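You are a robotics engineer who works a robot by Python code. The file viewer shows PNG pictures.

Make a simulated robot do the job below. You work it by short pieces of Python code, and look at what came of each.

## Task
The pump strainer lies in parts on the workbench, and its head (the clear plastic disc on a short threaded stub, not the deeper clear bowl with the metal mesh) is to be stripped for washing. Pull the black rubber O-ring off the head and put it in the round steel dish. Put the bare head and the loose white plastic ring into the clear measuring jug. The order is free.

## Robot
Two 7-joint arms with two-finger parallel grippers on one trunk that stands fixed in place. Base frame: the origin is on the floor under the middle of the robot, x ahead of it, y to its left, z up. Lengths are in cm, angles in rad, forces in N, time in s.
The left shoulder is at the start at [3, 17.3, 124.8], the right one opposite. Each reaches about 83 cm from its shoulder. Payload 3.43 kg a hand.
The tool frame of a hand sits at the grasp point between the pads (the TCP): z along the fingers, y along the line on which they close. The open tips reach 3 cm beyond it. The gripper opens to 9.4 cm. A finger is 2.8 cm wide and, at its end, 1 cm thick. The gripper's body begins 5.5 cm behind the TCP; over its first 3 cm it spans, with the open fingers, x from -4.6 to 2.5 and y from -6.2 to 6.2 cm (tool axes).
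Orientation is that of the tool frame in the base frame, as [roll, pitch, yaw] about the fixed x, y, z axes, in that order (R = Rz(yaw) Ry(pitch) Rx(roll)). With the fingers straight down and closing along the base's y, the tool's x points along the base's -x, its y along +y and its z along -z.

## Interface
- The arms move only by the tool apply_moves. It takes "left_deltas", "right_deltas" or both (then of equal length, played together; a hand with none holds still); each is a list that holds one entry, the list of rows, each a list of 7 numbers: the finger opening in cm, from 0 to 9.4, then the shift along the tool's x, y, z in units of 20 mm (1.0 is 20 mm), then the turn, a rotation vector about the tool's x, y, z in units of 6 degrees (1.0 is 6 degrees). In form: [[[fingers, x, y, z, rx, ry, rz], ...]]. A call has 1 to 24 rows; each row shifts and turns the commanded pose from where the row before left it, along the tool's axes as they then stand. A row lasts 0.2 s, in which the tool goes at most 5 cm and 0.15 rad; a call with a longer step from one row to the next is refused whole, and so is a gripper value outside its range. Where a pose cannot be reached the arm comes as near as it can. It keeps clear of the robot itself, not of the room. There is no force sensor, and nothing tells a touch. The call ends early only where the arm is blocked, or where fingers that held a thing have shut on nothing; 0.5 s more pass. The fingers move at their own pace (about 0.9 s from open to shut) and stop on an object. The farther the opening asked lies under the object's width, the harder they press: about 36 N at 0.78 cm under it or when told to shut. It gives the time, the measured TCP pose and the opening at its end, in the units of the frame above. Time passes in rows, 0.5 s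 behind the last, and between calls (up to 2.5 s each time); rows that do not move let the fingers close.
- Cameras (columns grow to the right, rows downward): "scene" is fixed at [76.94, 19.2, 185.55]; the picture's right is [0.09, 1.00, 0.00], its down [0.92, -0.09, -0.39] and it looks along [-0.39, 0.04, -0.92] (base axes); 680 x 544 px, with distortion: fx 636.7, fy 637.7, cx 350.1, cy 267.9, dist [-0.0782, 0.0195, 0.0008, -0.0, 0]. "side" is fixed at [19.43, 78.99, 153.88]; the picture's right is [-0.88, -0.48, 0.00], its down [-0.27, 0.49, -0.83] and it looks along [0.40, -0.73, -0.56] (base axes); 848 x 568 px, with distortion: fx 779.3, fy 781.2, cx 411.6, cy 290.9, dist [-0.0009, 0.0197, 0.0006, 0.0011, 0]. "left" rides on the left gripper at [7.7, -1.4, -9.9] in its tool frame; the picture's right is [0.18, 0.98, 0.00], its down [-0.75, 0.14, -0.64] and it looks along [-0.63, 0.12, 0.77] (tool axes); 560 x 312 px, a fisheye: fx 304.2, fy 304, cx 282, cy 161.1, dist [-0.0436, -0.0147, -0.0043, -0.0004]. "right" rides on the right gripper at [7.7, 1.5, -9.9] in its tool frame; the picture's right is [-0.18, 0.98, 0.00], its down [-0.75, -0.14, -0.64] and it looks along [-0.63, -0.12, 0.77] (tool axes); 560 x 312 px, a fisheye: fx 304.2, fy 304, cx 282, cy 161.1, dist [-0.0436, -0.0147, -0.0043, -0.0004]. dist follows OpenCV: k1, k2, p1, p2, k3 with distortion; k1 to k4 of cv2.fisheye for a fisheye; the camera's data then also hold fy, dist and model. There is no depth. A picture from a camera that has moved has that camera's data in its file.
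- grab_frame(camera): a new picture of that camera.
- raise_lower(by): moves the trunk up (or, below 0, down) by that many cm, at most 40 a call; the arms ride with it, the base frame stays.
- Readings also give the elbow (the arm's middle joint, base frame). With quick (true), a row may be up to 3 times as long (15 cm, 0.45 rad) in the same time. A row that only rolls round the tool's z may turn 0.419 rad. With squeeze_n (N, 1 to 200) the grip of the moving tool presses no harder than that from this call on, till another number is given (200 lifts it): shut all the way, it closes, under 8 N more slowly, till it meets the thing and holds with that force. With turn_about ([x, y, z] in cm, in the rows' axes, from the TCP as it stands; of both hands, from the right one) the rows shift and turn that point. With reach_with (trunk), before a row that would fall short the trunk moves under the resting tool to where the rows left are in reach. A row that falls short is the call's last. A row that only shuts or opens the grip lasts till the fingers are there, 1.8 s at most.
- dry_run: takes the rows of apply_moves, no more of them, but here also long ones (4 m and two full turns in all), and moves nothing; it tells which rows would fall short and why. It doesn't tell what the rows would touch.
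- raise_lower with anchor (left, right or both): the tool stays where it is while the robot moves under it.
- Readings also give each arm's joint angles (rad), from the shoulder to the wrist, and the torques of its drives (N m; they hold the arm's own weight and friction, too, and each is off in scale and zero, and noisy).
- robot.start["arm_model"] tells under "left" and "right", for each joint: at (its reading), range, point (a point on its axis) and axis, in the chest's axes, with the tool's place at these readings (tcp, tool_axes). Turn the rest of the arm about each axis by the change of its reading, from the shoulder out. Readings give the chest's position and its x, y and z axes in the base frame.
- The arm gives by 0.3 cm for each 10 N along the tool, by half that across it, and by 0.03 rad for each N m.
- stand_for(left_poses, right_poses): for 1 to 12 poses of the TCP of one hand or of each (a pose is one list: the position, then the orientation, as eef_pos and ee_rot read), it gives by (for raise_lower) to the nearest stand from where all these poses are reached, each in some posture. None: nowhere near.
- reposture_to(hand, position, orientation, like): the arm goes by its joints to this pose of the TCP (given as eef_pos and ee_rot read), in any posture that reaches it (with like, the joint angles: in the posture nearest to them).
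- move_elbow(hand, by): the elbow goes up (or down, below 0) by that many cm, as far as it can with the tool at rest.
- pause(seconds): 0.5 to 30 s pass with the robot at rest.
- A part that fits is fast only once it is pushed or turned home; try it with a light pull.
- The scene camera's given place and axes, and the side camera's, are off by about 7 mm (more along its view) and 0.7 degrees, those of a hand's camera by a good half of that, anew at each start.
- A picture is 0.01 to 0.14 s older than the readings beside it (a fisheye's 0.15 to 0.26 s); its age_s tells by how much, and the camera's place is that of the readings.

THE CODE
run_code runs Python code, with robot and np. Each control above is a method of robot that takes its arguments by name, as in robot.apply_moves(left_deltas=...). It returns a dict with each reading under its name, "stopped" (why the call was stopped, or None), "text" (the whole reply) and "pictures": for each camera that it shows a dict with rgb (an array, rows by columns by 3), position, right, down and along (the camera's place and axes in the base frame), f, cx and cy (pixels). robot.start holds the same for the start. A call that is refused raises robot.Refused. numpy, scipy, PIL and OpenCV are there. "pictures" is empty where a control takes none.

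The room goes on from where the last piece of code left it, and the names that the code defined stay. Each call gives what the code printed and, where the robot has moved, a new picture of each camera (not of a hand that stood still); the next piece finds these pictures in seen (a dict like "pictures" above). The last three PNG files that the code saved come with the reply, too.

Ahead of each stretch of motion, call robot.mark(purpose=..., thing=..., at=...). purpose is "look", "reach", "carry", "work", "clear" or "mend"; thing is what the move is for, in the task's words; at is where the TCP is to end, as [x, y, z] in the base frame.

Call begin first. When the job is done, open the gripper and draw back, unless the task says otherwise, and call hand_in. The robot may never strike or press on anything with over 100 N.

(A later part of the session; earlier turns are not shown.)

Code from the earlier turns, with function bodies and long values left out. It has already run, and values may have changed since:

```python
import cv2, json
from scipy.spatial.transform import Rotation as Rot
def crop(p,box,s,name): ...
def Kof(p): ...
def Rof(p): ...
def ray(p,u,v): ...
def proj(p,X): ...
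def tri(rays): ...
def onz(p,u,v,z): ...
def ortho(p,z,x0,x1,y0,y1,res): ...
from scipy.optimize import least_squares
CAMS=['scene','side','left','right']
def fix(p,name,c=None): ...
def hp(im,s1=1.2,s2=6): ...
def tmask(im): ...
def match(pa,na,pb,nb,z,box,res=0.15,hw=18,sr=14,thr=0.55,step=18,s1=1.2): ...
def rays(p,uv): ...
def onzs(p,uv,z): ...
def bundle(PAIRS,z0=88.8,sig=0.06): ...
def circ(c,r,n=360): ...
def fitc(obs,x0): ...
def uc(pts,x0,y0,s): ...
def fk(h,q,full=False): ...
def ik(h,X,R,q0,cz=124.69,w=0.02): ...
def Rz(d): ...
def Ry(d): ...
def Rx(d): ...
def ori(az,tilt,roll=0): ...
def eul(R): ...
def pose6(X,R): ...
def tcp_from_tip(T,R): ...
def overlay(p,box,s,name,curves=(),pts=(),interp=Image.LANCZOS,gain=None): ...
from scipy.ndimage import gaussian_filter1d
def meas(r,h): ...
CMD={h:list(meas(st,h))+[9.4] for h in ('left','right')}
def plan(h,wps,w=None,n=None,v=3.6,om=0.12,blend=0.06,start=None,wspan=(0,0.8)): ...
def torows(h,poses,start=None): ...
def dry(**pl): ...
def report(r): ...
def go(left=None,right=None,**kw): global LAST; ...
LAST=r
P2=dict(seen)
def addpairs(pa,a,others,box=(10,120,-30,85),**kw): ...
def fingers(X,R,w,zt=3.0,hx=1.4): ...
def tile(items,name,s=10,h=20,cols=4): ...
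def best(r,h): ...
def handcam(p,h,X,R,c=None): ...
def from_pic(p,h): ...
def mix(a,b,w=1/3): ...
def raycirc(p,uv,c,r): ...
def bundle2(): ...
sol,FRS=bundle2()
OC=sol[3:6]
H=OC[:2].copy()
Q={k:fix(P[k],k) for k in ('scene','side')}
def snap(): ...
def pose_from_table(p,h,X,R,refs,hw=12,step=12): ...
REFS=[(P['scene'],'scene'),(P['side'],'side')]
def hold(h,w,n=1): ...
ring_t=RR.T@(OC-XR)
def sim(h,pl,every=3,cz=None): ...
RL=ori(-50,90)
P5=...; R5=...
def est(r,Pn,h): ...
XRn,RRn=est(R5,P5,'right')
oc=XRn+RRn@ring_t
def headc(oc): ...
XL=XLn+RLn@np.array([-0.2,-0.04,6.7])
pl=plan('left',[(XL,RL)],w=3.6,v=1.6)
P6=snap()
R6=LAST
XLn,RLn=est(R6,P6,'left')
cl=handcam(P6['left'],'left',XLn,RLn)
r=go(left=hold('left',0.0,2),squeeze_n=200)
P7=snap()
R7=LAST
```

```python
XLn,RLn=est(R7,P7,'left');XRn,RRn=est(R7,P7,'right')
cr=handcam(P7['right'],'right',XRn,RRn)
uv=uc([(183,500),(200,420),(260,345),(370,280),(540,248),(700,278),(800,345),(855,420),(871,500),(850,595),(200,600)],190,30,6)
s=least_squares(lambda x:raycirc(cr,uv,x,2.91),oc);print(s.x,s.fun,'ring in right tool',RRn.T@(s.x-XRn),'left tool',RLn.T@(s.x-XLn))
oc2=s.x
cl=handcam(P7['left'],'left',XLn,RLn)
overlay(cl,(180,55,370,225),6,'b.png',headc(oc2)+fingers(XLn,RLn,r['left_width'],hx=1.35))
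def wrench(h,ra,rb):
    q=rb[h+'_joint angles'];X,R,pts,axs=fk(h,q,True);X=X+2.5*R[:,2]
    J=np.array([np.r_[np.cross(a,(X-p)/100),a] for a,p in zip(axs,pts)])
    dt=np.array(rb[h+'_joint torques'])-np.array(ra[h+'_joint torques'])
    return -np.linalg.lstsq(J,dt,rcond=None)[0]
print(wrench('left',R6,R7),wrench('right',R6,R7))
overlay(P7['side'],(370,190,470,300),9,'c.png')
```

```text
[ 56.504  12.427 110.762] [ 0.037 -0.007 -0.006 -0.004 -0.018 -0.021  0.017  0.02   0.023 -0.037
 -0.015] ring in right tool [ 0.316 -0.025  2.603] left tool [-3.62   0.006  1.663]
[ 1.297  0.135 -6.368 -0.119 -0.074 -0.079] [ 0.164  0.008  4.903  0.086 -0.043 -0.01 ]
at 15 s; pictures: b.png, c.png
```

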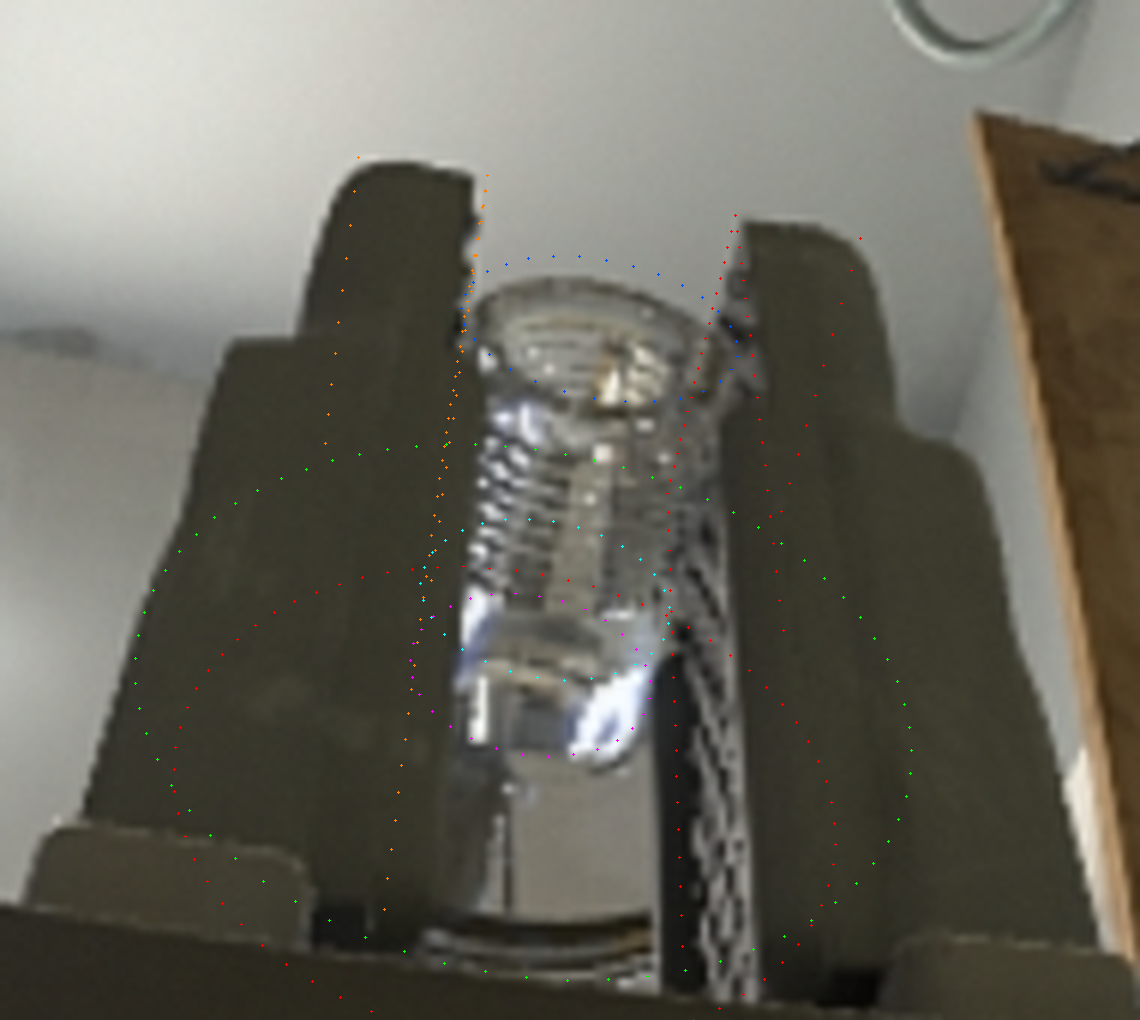

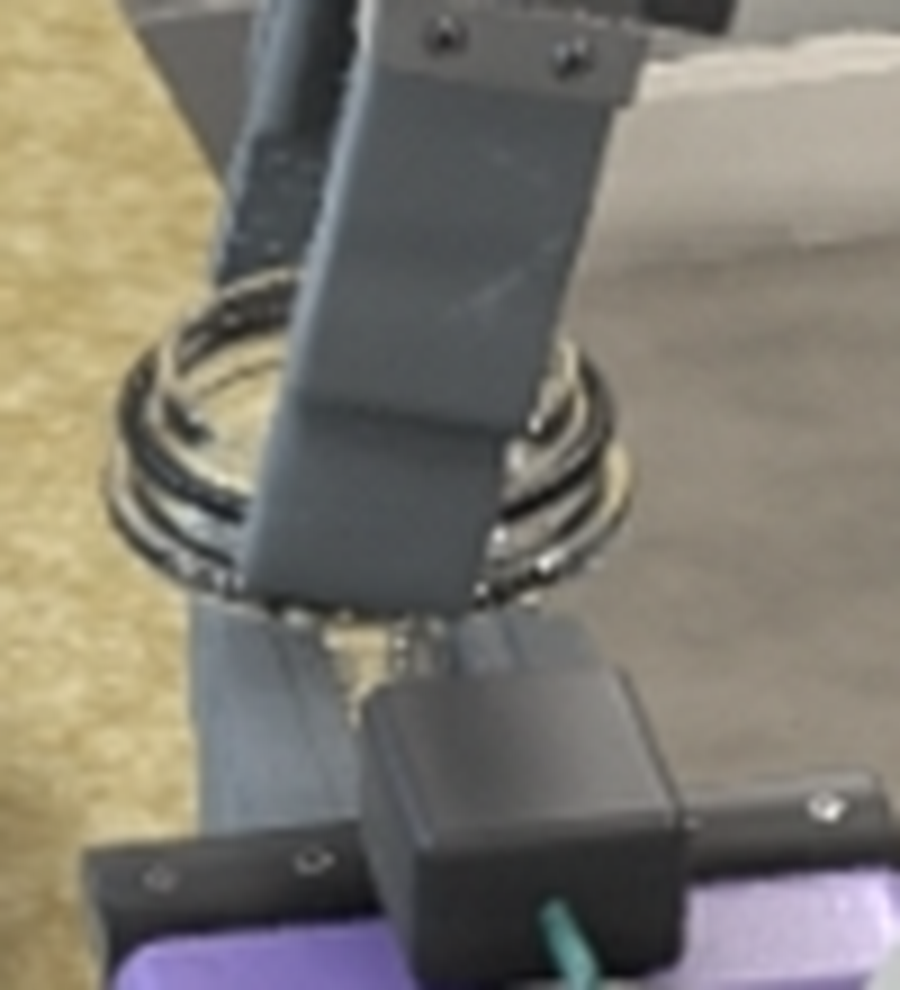

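```python
XP=CMD['right'][0]+[0,0,3.0]
robot.mark(purpose='work',thing='black rubber O-ring, pulled off the head',at=[float(a) for a in XP])
pl=plan('right',[(XP,CMD['right'][1])],n=12)
d=dry(right=pl)
if 'every row' in d['text']: r=go(right=pl,squeeze_n=25)
P8=snap();R8=LAST
print(wrench('left',R6,R8),wrench('right',R6,R8))
overlay(P8['right'],(190,0,380,180),6,'a.png')
overlay(P8['side'],(370,180,470,300),9,'c.png')
```

```text
every row is in reach
t 17.3 stopped stopped in row 10 (right hand): the held thing left the tool; the commanded pose is now the measured one chest [-0.07, 0.04, 114.88]
left [ 55.47  13.69 107.25] err [ 0.212 -0.088  0.079] [ 0.007 -0.275 -0.134] tip [ 57.393  11.387 107.259] w 1.93
   q [0.206, 0.749, -0.173, 1.902, 1.84, 1.253, -2.843] tau [-5.82, -14.19, 2.11, -3.57, 0.44, 1.21, -0.04] elbow [26.99, 29.93, 132.91]
right [ 56.16  12.25 115.5 ] err [-0.136 -0.056 -0.546] [ 0.021 -0.198 -0.049] tip [ 56.706  12.605 112.572] w 4.43
   q [-0.698, 1.049, -0.316, 0.771, -0.017, 1.302, -0.063] tau [-5.38, -16.12, 0.58, -6.56, 0.08, -0.23, -0.03] elbow [26.38, -4.5, 133.34]
time: 17.3
left_eef_pos: [55.47, 13.69, 107.25]
left_ee_rot: [0.9, 1.566, 0.025]
left_width: 1.93
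left_joint angles: [0.206, 0.749, -0.173, 1.902, 1.84, 1.253, -2.843]
left_joint torques: [-5.82, -14.19, 2.11, -3.57, 0.44, 1.21, -0.04]
left_elbow: [26.99, 29.93, 132.91]
right_eef_pos: [56.16, 12.25, 115.5]
right_ee_rot: [3.142, 0.219, -2.563]
right_width: 4.43
right_joint angles: [-0.698, 1.049, -0.316, 0.771, -0.017, 1.302, -0.063]
right_joint torques: [-5.38, -16.12, 0.58, -6.56, 0.08, -0.23, -0.03]
right_elbow: [26.38, -4.5, 133.34]
right joints allow a turn about the tool's z of: [3.316, -3.142]
trunk travel left (down, up): [-26.5, 14.5]
chest position: [-0.07, 0.04, 114.88]
chest axes: [[1.0, 0.0, 0.0001], [0.0, 1.0, 0.0001], [-0.0001, -0.0001, 1.0]]
stopped in row 10 (right hand): the held thing left the tool; the commanded pose is now the measured one
[ 0.85   0.186 -0.708 -0.131 -0.148 -0.086] [-3.216 -1.679 -0.547  0.361 -0.819 -0.065]
at 17 s; pictures: scene, right, left, side, a.png, c.png
```

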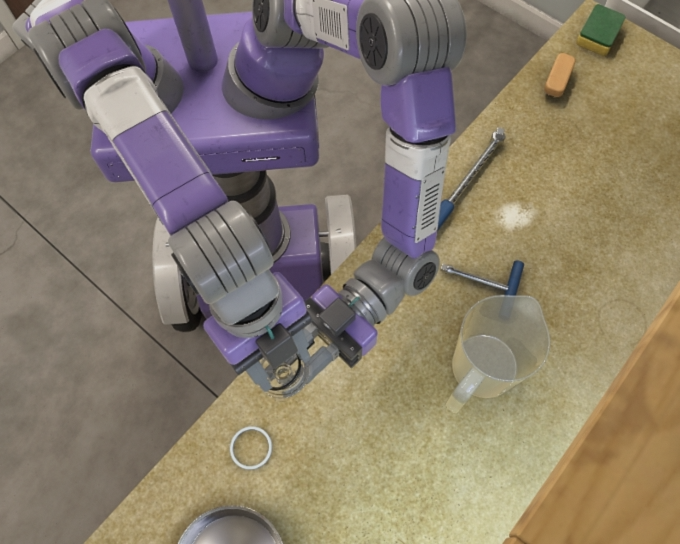

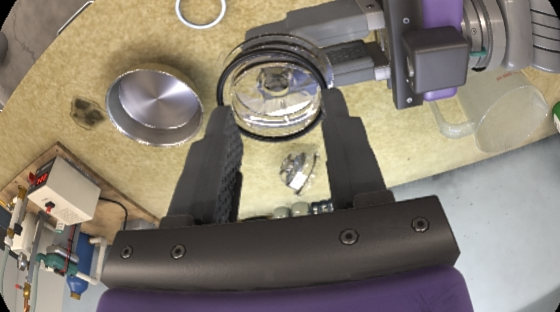

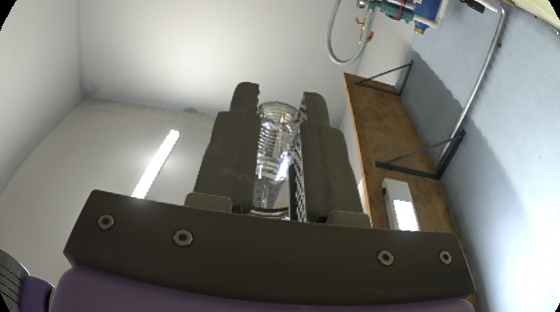

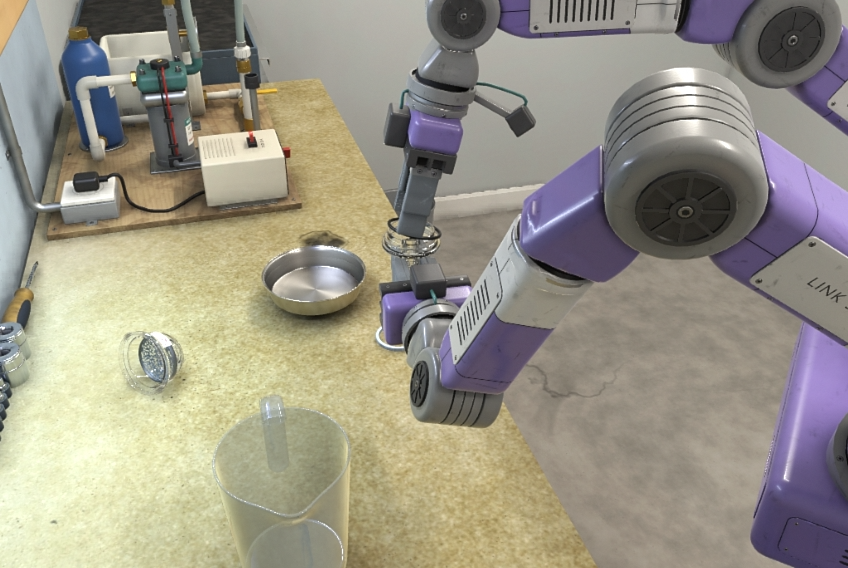

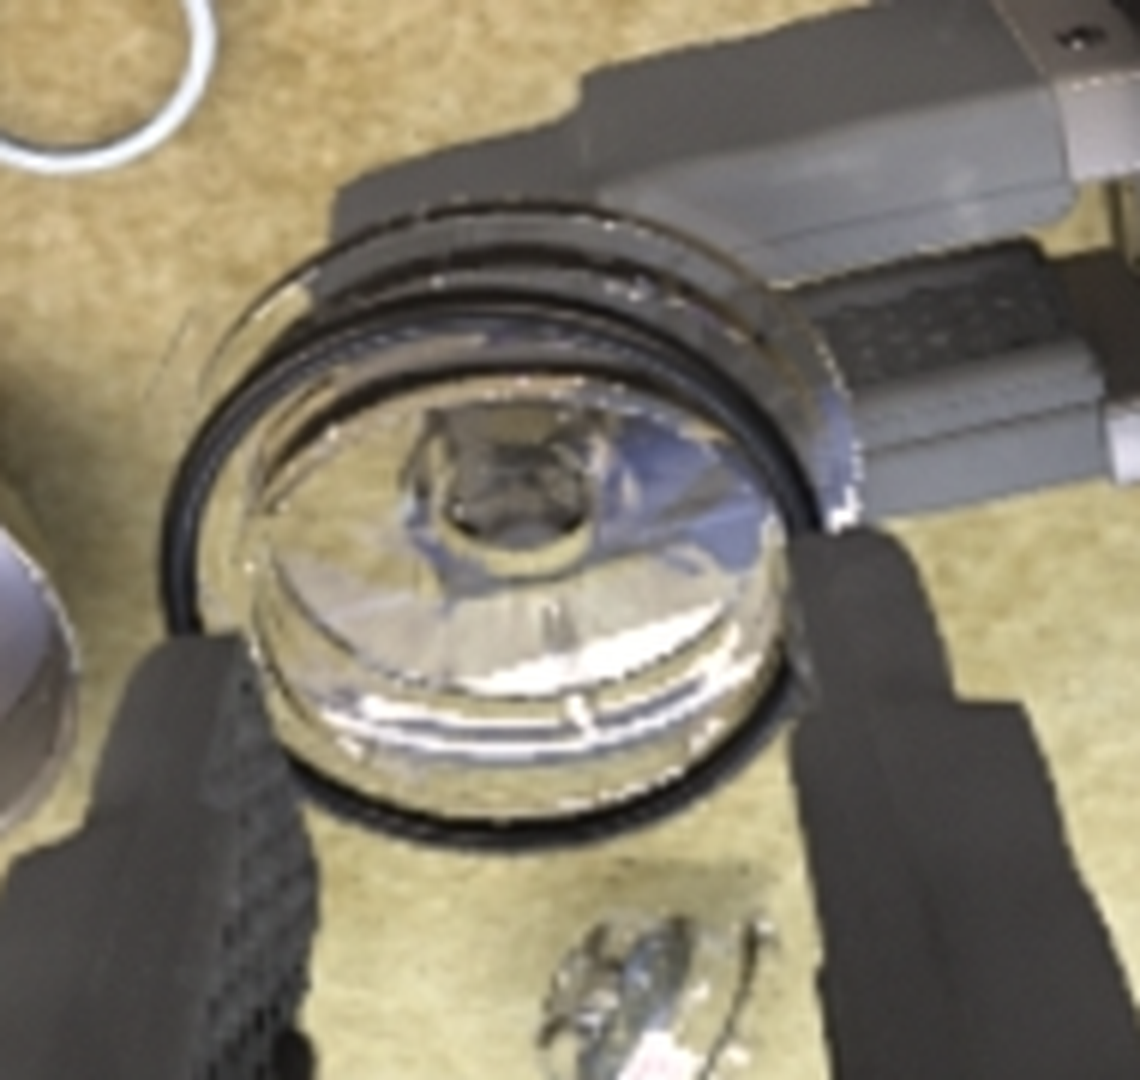

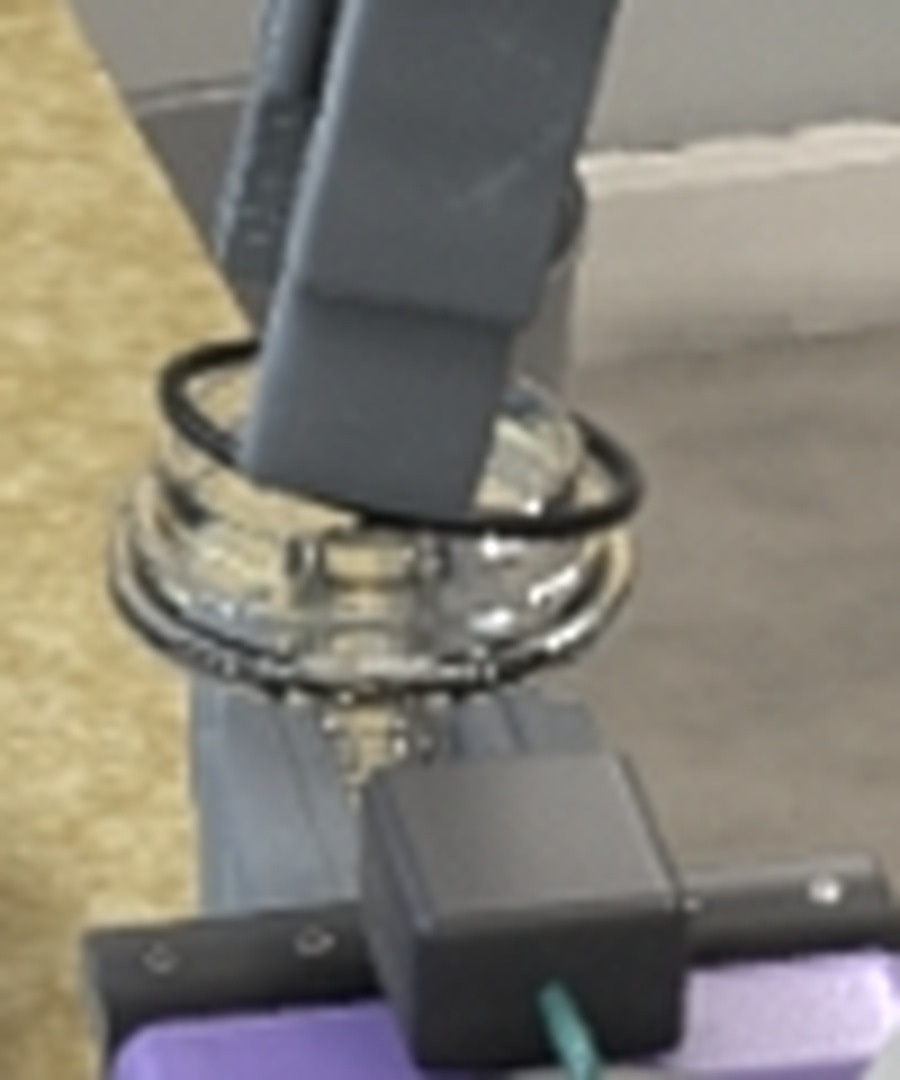

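```python
P9=snap()
print([np.abs(P9[k]['rgb'].astype(float)-P8[k]['rgb']).mean() for k in CAMS])
XLn,RLn=est(R8,P9,'left');XRn,RRn=est(R8,P9,'right')
XRn,RRn=pose_from_table(P9['right'],'right',XRn,RRn,REFS)
cr=handcam(P9['right'],'right',XRn,RRn);cs=fix(P9['side'],'side');cc=fix(P9['scene'],'scene')
overlay(cr,(190,0,380,180),6,'a.png',fingers(XRn,RRn,4.43,hx=1.35))
overlay(cs,(370,180,470,300),9,'c.png',fingers(XRn,RRn,4.43,hx=1.35))
overlay(cc,(240,330,330,410),12,'b.png',fingers(XRn,RRn,4.43,hx=1.35))
```

```text
[np.float64(0.90254559544406), np.float64(0.8733764615997874), np.float64(5.210927960927961), np.float64(2.9892208485958487)]
n 175 dx [-0.091  0.024  0.064 -0.001 -0.    -0.   ] med 0.009474541569895578
at 17 s; pictures: a.png, c.png, b.png
```

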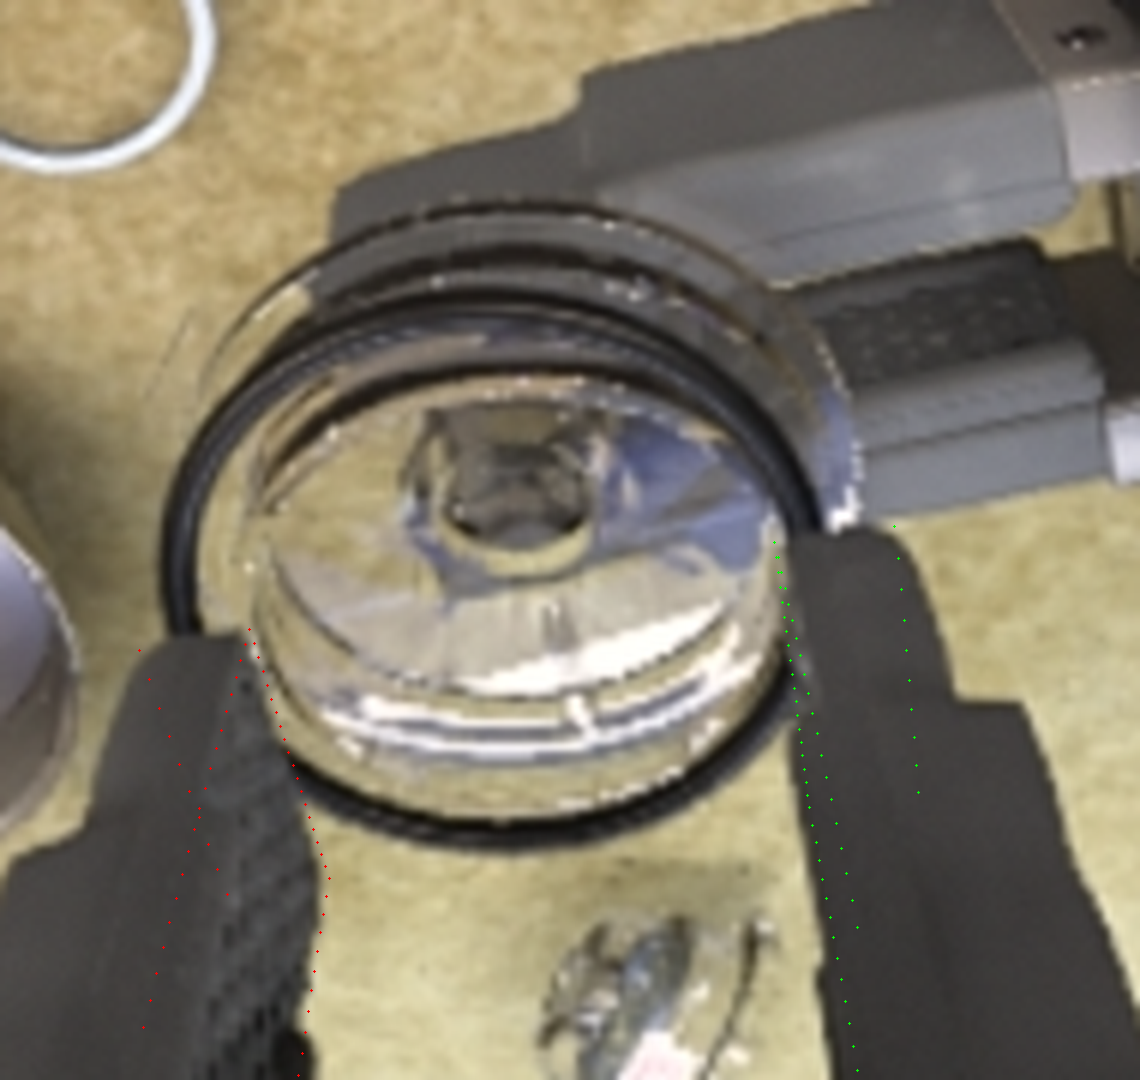

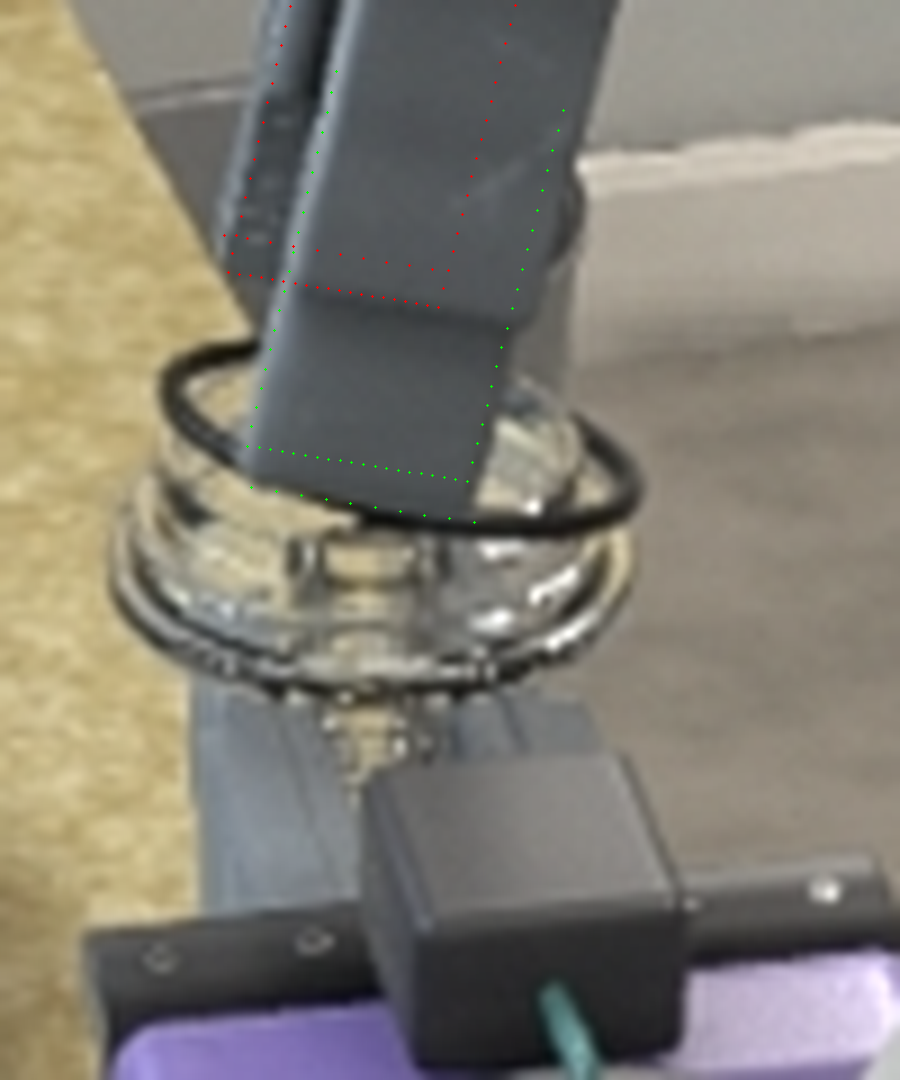

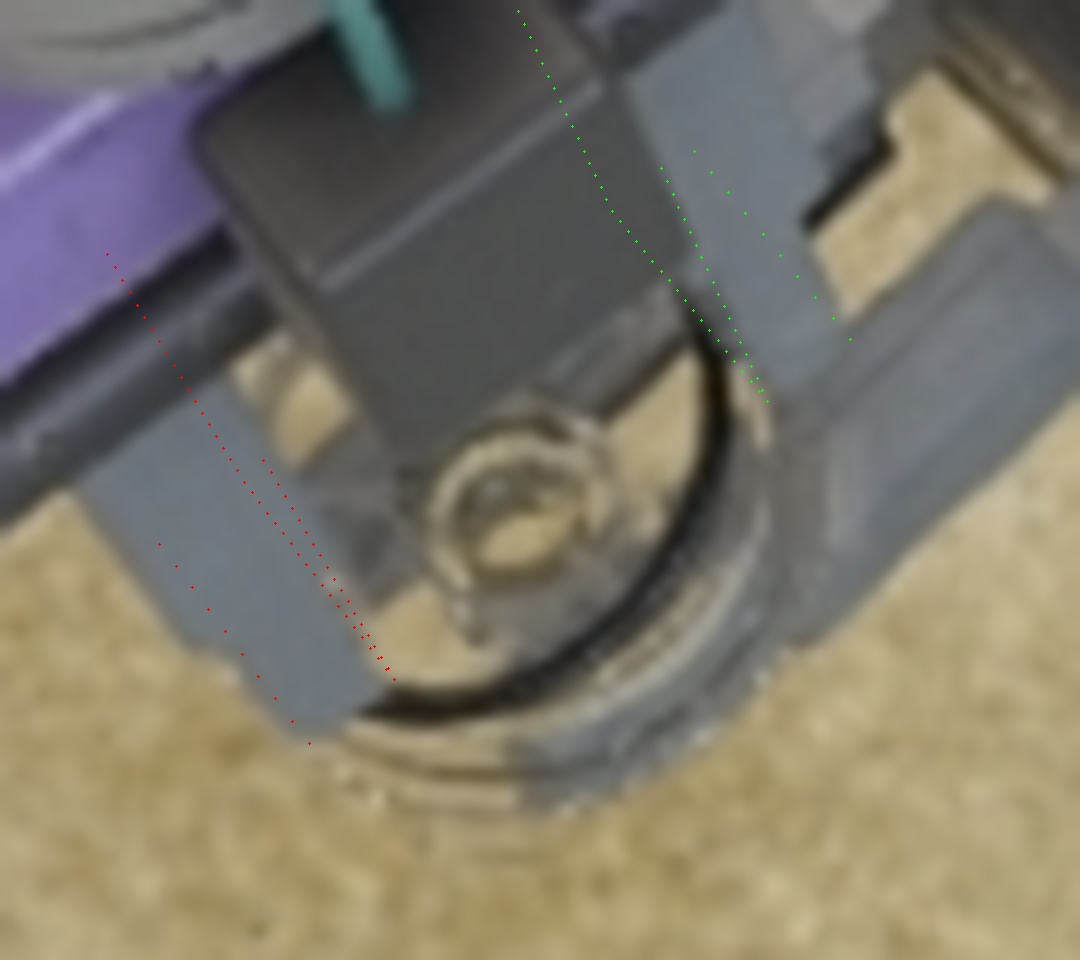

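```python
def circ3(c,ab,r,n=720):
    t=np.linspace(0,2*np.pi,n,endpoint=False);return c+Rot.from_rotvec([ab[0],ab[1],0]).apply(np.c_[r*np.cos(t),r*np.sin(t),0*t])
def raycirc3(p,uv,c,ab,r):
    Rr=Rot.from_rotvec([ab[0],ab[1],0]).as_matrix();q=dict(p);q['position']=Rr.T@(p['position']-c);q['right'],q['down'],q['along']=Rof(p)@Rr
    return raycirc(q,uv,np.zeros(3),r)
obs=[(cr,uc([(181,610),(180,540),(205,460),(265,385),(370,322),(500,300),(620,330),(720,400),(780,470),(803,520),(310,780),(400,822),(500,837),(620,820),(710,772),(770,705)],190,0,6)),
(cs,uc([(172,392),(190,362),(240,350),(195,435),(235,460),(450,524),(530,527),(600,516),(631,485),(615,448),(590,425)],370,180,9)),
(cc,uc([(380,708),(440,707),(520,685),(600,632),(670,545),(708,460),(713,390)],240,330,12))]
s=least_squares(lambda x:np.concatenate([raycirc3(p,uv,x[:3],x[3:5],x[5]) for p,uv in obs]),np.r_[56.3,12.2,111.3,0,0,2.91]);print(s.x,s.fun)
rc=s.x[:3];rn=Rot.from_rotvec([*s.x[3:5],0]).apply([0,0,1]);print('normal',rn,'in tool: centre',RRn.T@(rc-XRn),'normal',RRn.T@rn)
hc=XLn+RLn@np.array([-3.65,0,1.66]);print('seat',hc,RRn.T@(hc-XRn))
obs2=[(cr,uc([(200,385),(250,310),(340,240),(430,208),(520,198),(620,212),(720,252),(800,320),(850,400)],190,0,6)),(cs,uc([(110,570),(135,625),(200,670),(280,697),(380,703),(480,688),(570,650),(625,595),(633,560)],370,180,9))]
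s2=least_squares(lambda x:np.concatenate([raycirc3(p,uv,x[:3],x[3:5],3.24) for p,uv in obs2]+[x[3:5]]),np.r_[hc-[0,0,1.24],0,0]);print('flange bottom',s2.x,s2.fun)
ring=circ3(rc,s.x[3:5],s.x[5],12)
for i,p in enumerate(ring): print(i*30,p,'r from head axis',round(np.linalg.norm((p-s2.x[:3])[:2]),2),'above seat',round(p[2]-s2.x[2]-1.24,2),'tool',RRn.T@(p-XRn))
overlay(cr,(190,0,380,180),6,'a.png',[circ3(rc,s.x[3:5],s.x[5],90),circ3(s2.x[:3],s2.x[3:5],3.24,90),circ3(s2.x[:3]+[0,0,1.8],s2.x[3:5],2.72,90)])
```

```text
[ 56.212  12.081 111.618   0.195  -0.11    2.779] [-0.041  0.016  0.07   0.109  0.084  0.017  0.008  0.019 -0.039 -0.065
 -0.02  -0.011  0.014  0.02   0.023  0.019 -0.086 -0.064  0.051 -0.051
  0.008  0.023 -0.009 -0.099 -0.141 -0.029  0.007 -0.061 -0.041 -0.012
  0.045  0.091  0.058  0.072]
normal [-0.109 -0.194  0.975] in tool: centre [ 0.902 -0.302  3.81 ] normal [-0.019 -0.103 -0.994]
seat [ 56.527  12.436 110.931] [ 0.603 -0.176  4.58 ]
flange bottom [ 56.36   12.512 109.814   0.014   0.017] [-0.001  0.002 -0.029 -0.032 -0.032 -0.011 -0.008  0.006 -0.036 -0.039
  0.023  0.007 -0.04  -0.022  0.015  0.064  0.052 -0.009  0.014  0.017]
0 [ 58.974  12.051 111.922] r from head axis 2.65 above seat 0.87 tool [-1.406 -1.835  4.014]
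30 [ 58.589  13.418 112.15 ] r from head axis 2.41 above seat 1.1 tool [-1.87  -0.48   3.882]
60 [ 57.567  14.426 112.236] r from head axis 2.26 above seat 1.18 tool [-1.591  0.922  3.731]
90 [ 56.182  14.806 112.156] r from head axis 2.3 above seat 1.1 tool [-0.644  1.997  3.601]
120 [ 54.805  14.456 111.933] r from head axis 2.49 above seat 0.88 tool [0.717 2.456 3.527]
150 [ 53.805  13.469 111.625] r from head axis 2.73 above seat 0.57 tool [2.128 2.175 3.529]
180 [ 53.45   12.11  111.315] r from head axis 2.94 above seat 0.26 tool [3.21  1.231 3.607]
210 [ 53.835  10.743 111.087] r from head axis 3.08 above seat 0.03 tool [ 3.674 -0.124  3.739]
240 [ 54.857   9.735 111.001] r from head axis 3.16 above seat -0.05 tool [ 3.395 -1.527  3.89 ]
270 [ 56.242   9.355 111.08 ] r from head axis 3.16 above seat 0.03 tool [ 2.448 -2.601  4.02 ]
300 [ 57.618   9.705 111.304] r from head axis 3.08 above seat 0.25 tool [ 1.086 -3.06   4.093]
330 [ 58.618  10.692 111.612] r from head axis 2.9 above seat 0.56 tool [-0.324 -2.78   4.091]
at 17 s; pictures: a.png
```

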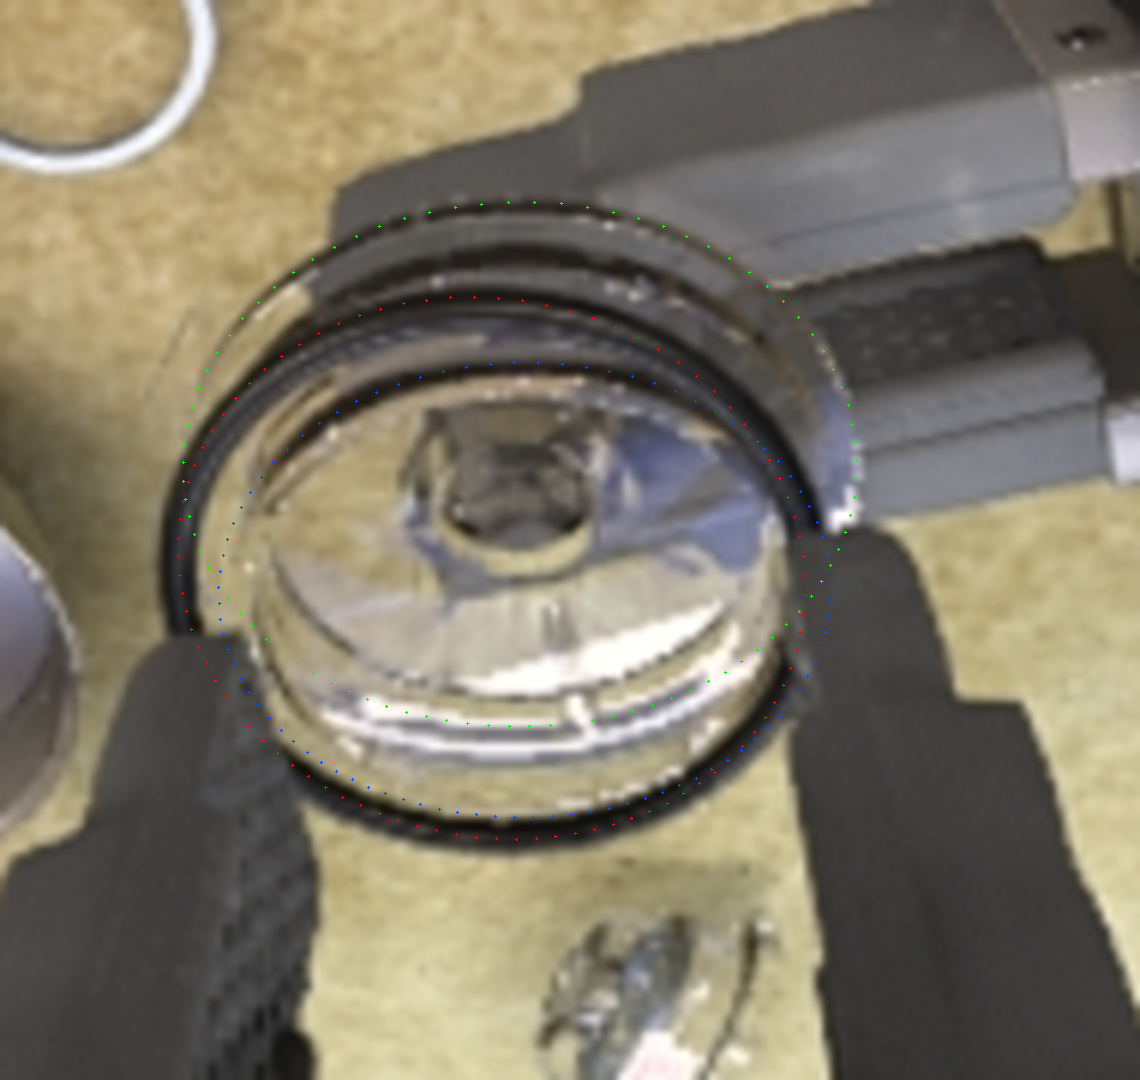

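```python
c2=handcam(P2['right'],'right',*FRS[('right',2)])
uv=uc([(480,888),(580,888),(330,835),(560,372),(350,420),(220,570),(690,388),(800,450),(205,620),(865,720)],225,30,9)
s3=least_squares(lambda x:raycirc(c2,uv,np.r_[H,x[0]],x[1]),[95,2.6]);print('rim',s3.x-[OC[2],0],s3.fun)
def flex(x,n=720):
    t=np.linspace(0,2*np.pi,n,endpoint=False)
    r=x[5]+x[6]*np.cos(2*t)+x[7]*np.sin(2*t)+x[10]*np.cos(3*t)+x[11]*np.sin(3*t);z=x[8]*np.cos(2*t)+x[9]*np.sin(2*t)+x[12]*np.cos(3*t)+x[13]*np.sin(3*t)
    return x[:3]+Rot.from_rotvec([x[3],x[4],0]).apply(np.c_[r*np.cos(t),r*np.sin(t),z])
def raycurve(p,uv,C,off=0):
    d=rays(p,uv);V=C-(p['position']+off);T=np.roll(C,-1,0)-np.roll(C,1,0);out=[]
    for dd in d:
        k=np.linalg.norm(np.cross(V,dd),axis=1).argmin();m=np.cross(dd,T[k]);out.append(V[k]@m/np.linalg.norm(m))
    return np.array(out)
def ff(x):
    C=flex(x);return np.concatenate([raycurve(p,uv,C,x[14:17] if i else 0)/0.03 for i,(p,uv) in enumerate(obs)]+[x[6:10]/0.3,x[10:14]/0.05,x[14:17]/0.06])
s4=least_squares(ff,np.r_[s.x,np.zeros(11)]);print(s4.x,(s4.fun*0.03).round(2))
C=flex(s4.x,24)
for i,p in enumerate(C): print(i*15,p,'r',round(np.linalg.norm((p-s2.x[:3])[:2]),2),'above seat',round(p[2]-s2.x[2]-1.24,2),'tool',RRn.T@(p-XRn))
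rimc=s2.x[:3]+[0,0,1.24+s3.x[0]-OC[2]]
cv=[flex(s4.x,90),circ3(s2.x[:3],s2.x[3:5],3.24,90),circ3(rimc,s2.x[3:5],s3.x[1],90)]
overlay(cr,(200,20,350,160),8,'a.png',cv);overlay(cs,(375,205,450,275),14,'b.png',cv)
```

```text
rim [0.604 2.49 ] [-0.014  0.001  0.003  0.017 -0.031 -0.005 -0.001  0.031 -0.029  0.027]
[ 56.275  12.112 111.591   0.194  -0.092   2.8     0.057  -0.037  -0.012
  -0.014  -0.007   0.005   0.006   0.013   0.098   0.052  -0.011] [-0.03 -0.    0.    0.02  0.02  0.    0.03  0.06 -0.   -0.04  0.03  0.03
  0.03  0.01 -0.01 -0.01 -0.09 -0.09  0.02 -0.05  0.01 -0.   -0.01 -0.04
 -0.06 -0.01  0.02  0.01  0.02  0.02  0.05  0.05 -0.    0.01  0.01 -0.
 -0.   -0.   -0.    0.    0.    0.01  0.05  0.03 -0.01]
0 [ 59.114  12.088 111.845] r 2.79 above seat 0.79 tool [-1.524 -1.881  4.118]
15 [ 58.991  12.807 111.978] r 2.65 above seat 0.92 tool [-1.836 -1.212  4.051]
30 [ 58.679  13.466 112.078] r 2.51 above seat 1.02 tool [-1.954 -0.49   3.975]
45 [ 58.21   14.019 112.139] r 2.39 above seat 1.08 tool [-1.879  0.23   3.895]
60 [ 57.623  14.436 112.163] r 2.3 above seat 1.11 tool [-1.626  0.9    3.814]
75 [ 56.957  14.699 112.154] r 2.27 above seat 1.1 tool [-1.22   1.483  3.731]
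90 [ 56.251  14.799 112.118] r 2.29 above seat 1.06 tool [-0.688  1.953  3.651]
105 [ 55.539  14.732 112.052] r 2.37 above seat 1.0 tool [-0.056  2.286  3.577]
120 [ 54.859  14.496 111.954] r 2.49 above seat 0.9 tool [0.647 2.46  3.521]
135 [ 54.259  14.092 111.821] r 2.63 above seat 0.77 tool [1.382 2.449 3.493]
150 [ 53.79   13.536 111.659] r 2.77 above seat 0.61 tool [2.097 2.24  3.501]
165 [ 53.502  12.867 111.482] r 2.88 above seat 0.43 tool [2.728 1.837 3.542]
180 [ 53.425  12.141 111.312] r 2.96 above seat 0.26 tool [3.215 1.271 3.609]
195 [ 53.561  11.423 111.17 ] r 3.0 above seat 0.12 tool [3.517 0.595 3.688]
210 [ 53.883  10.77  111.071] r 3.03 above seat 0.02 tool [ 3.623 -0.128  3.766]
225 [ 54.355  10.222 111.02 ] r 3.04 above seat -0.03 tool [ 3.541 -0.845  3.838]
240 [ 54.936   9.802 111.01 ] r 3.06 above seat -0.04 tool [ 3.292 -1.514  3.903]
255 [ 55.593   9.527 111.034] r 3.08 above seat -0.02 tool [ 2.896 -2.103  3.967]
270 [ 56.298   9.411 111.085] r 3.1 above seat 0.03 tool [ 2.371 -2.585  4.032]
285 [ 57.013   9.469 111.16 ] r 3.11 above seat 0.11 tool [ 1.738 -2.927  4.096]
300 [ 57.695   9.709 111.26 ] r 3.1 above seat 0.21 tool [ 1.031 -3.099  4.15 ]
315 [ 58.292  10.125 111.386] r 3.07 above seat 0.33 tool [ 0.294 -3.076  4.185]
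330 [ 58.751  10.691 111.534] r 3.01 above seat 0.48 tool [-0.415 -2.853  4.192]
345 [ 59.033  11.363 111.692] r 2.91 above seat 0.64 tool [-1.038 -2.444  4.168]
at 17 s; pictures: a.png, b.png
```

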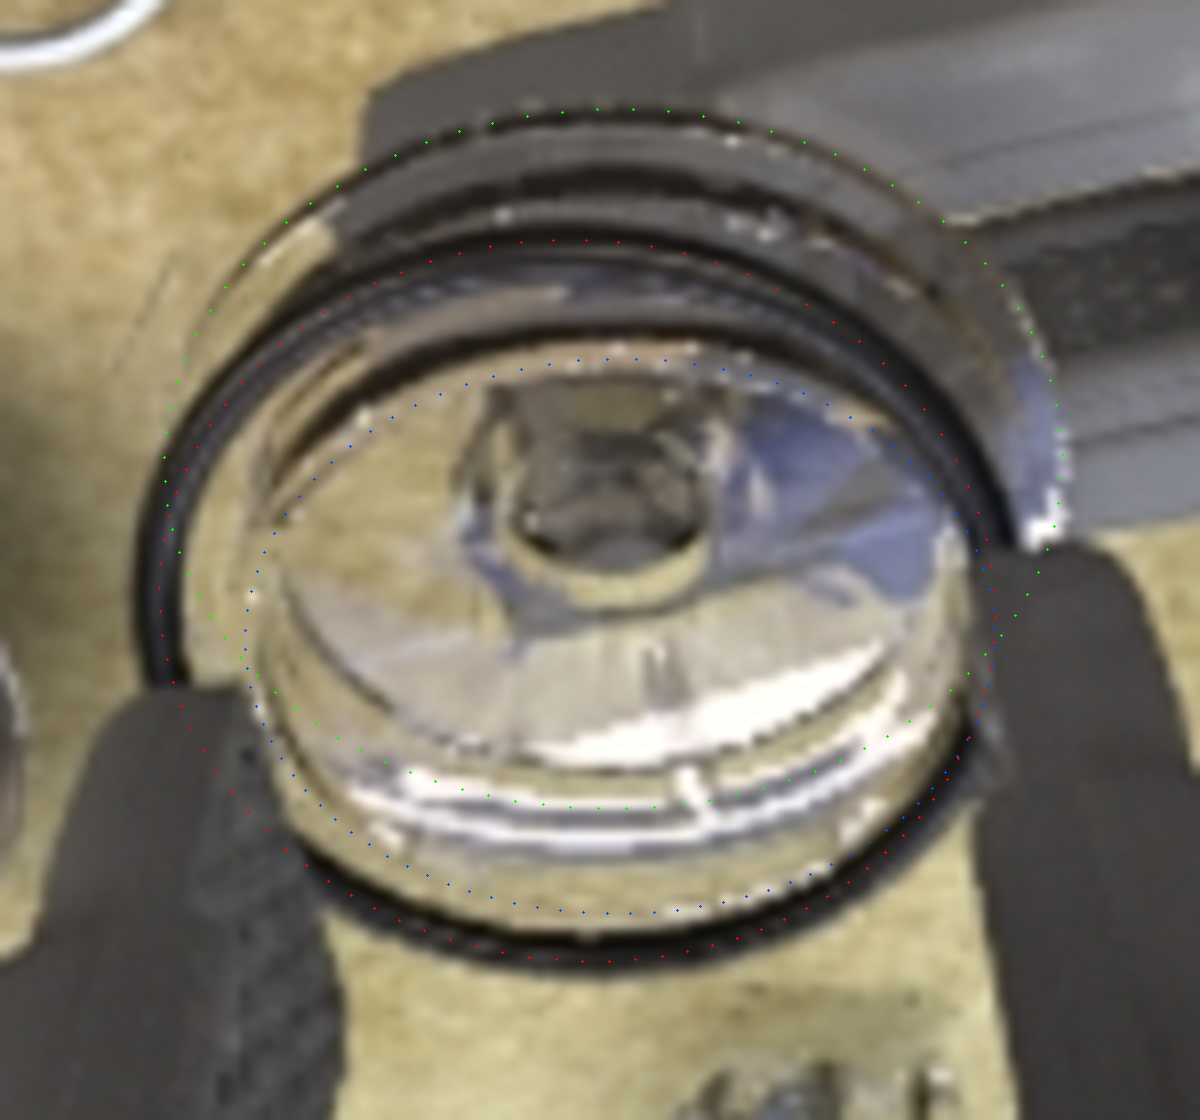

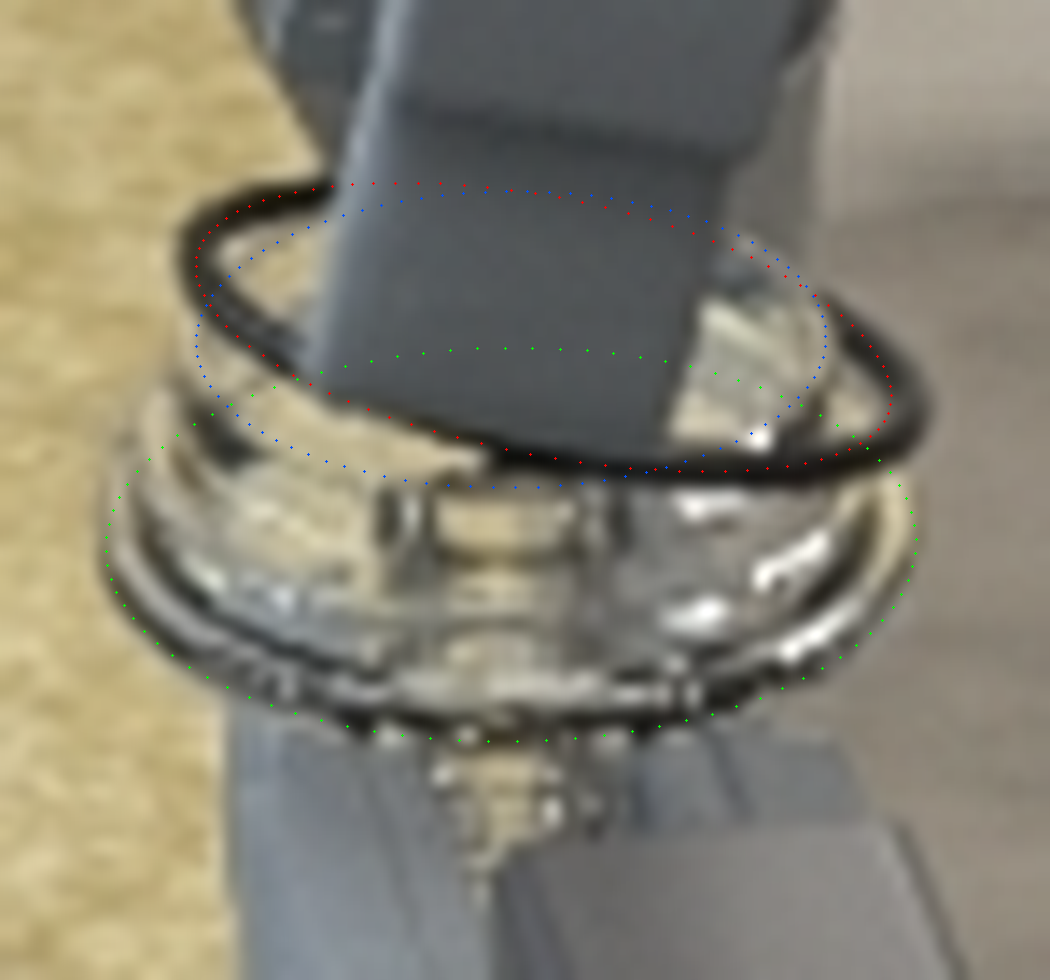

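```python
from scipy.ndimage import map_coordinates
def trace(p,C,idx,half,sr):
    g=cv2.cvtColor(np.asarray(p['rgb']).astype(np.uint8),cv2.COLOR_RGB2GRAY).astype(float)
    U=proj(p,C);T=np.roll(U,-1,0)-np.roll(U,1,0);N=np.c_[-T[:,1],T[:,0]];N/=np.linalg.norm(N,axis=1)[:,None];out=[];ws=[]
    t=np.arange(-sr,sr+.01,0.05)
    for k in idx:
        pts=U[k]+t[:,None]*N[k];v=map_coordinates(g,[pts[:,1],pts[:,0]],order=3)
        sm=gaussian_filter1d(v,half/0.05*0.6);m=(np.abs(t)<sr-half-1);c=np.where(m,sm,999).argmin()
        n=int((half+1.8)/0.05);lo=v[max(c-int(half/.05),0):c+int(half/.05)].min();e=[]
        for sg in (-1,1):
            seg=v[c::sg][:n];hi=seg.max()
            if hi-lo<55: break
            th=(lo+hi)/2;e.append(t[c]+sg*0.05*np.argmax(seg>th))
        if len(e)==2 and 1.4*half<e[1]-e[0]<2.7*half: out.append(U[k]+np.mean(e)*N[k]);ws.append(e[1]-e[0])
    print(len(out),'width',np.median(ws));return np.array(out)
C=flex(s4.x,120)
o_r=trace(cr,C,[k for k in range(120) if not (66<k*3<160 or 283<k*3<345 or 170<k*3<250)],3.0,9)
o_s=trace(cs,C,[k for k in range(120) if not (72<k*3<140 or 240<k*3<352)],1.5,6)
o_c=trace(cc,C,[k for k in range(120) if k*3<95],1.4,5.5)
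obs=[(cr,np.vstack([o_r,uc([(370,322),(500,303),(620,330)],190,0,6)])),(cs,o_s),(cc,o_c)]
s4=least_squares(ff,s4.x,loss='soft_l1');print(s4.x,np.std(s4.fun*0.03))
s5=least_squares(lambda x:np.concatenate([raycirc3(p,uv,x[:3]-(x[6:9] if i else 0),x[3:5],x[5])/0.03 for i,(p,uv) in enumerate(obs)]+[x[6:9]/0.06]),np.r_[s4.x[:6],0,0,0],loss='soft_l1');print('rigid',s5.x,np.std(s5.fun*0.03))
cv=[flex(s4.x,90),onzs(cr,o_r,100)];overlay(cr,(200,20,350,160),8,'a.png',cv)
cv=[flex(s4.x,90)-s4.x[14:17],onzs(cs,o_s,100)];overlay(cs,(375,205,450,275),14,'b.png',cv)
o0=trace(Q['scene'],circ(OC,2.91,120),range(120),1.15,5);print(least_squares(lambda x:raycirc(Q['scene'],o0,np.r_[x[:2],OC[2]],x[2]),[*H,2.9]).x)
```

```text
39 width 5.6000000000000005
57 width 3.0
30 width 3.075
[ 56.107  12.188 111.626   0.23   -0.081   2.873   0.097  -0.16    0.018
  -0.078  -0.016   0.071  -0.003  -0.02    0.031  -0.004  -0.066] 0.029997215935769712
rigid [ 56.709  12.201 111.025   0.244  -0.118   2.839   0.468   0.178  -0.494] 0.046223441306705526
118 width 2.4000000000000004
[58.673 19.084  2.916]
at 17 s; pictures: a.png, b.png
```

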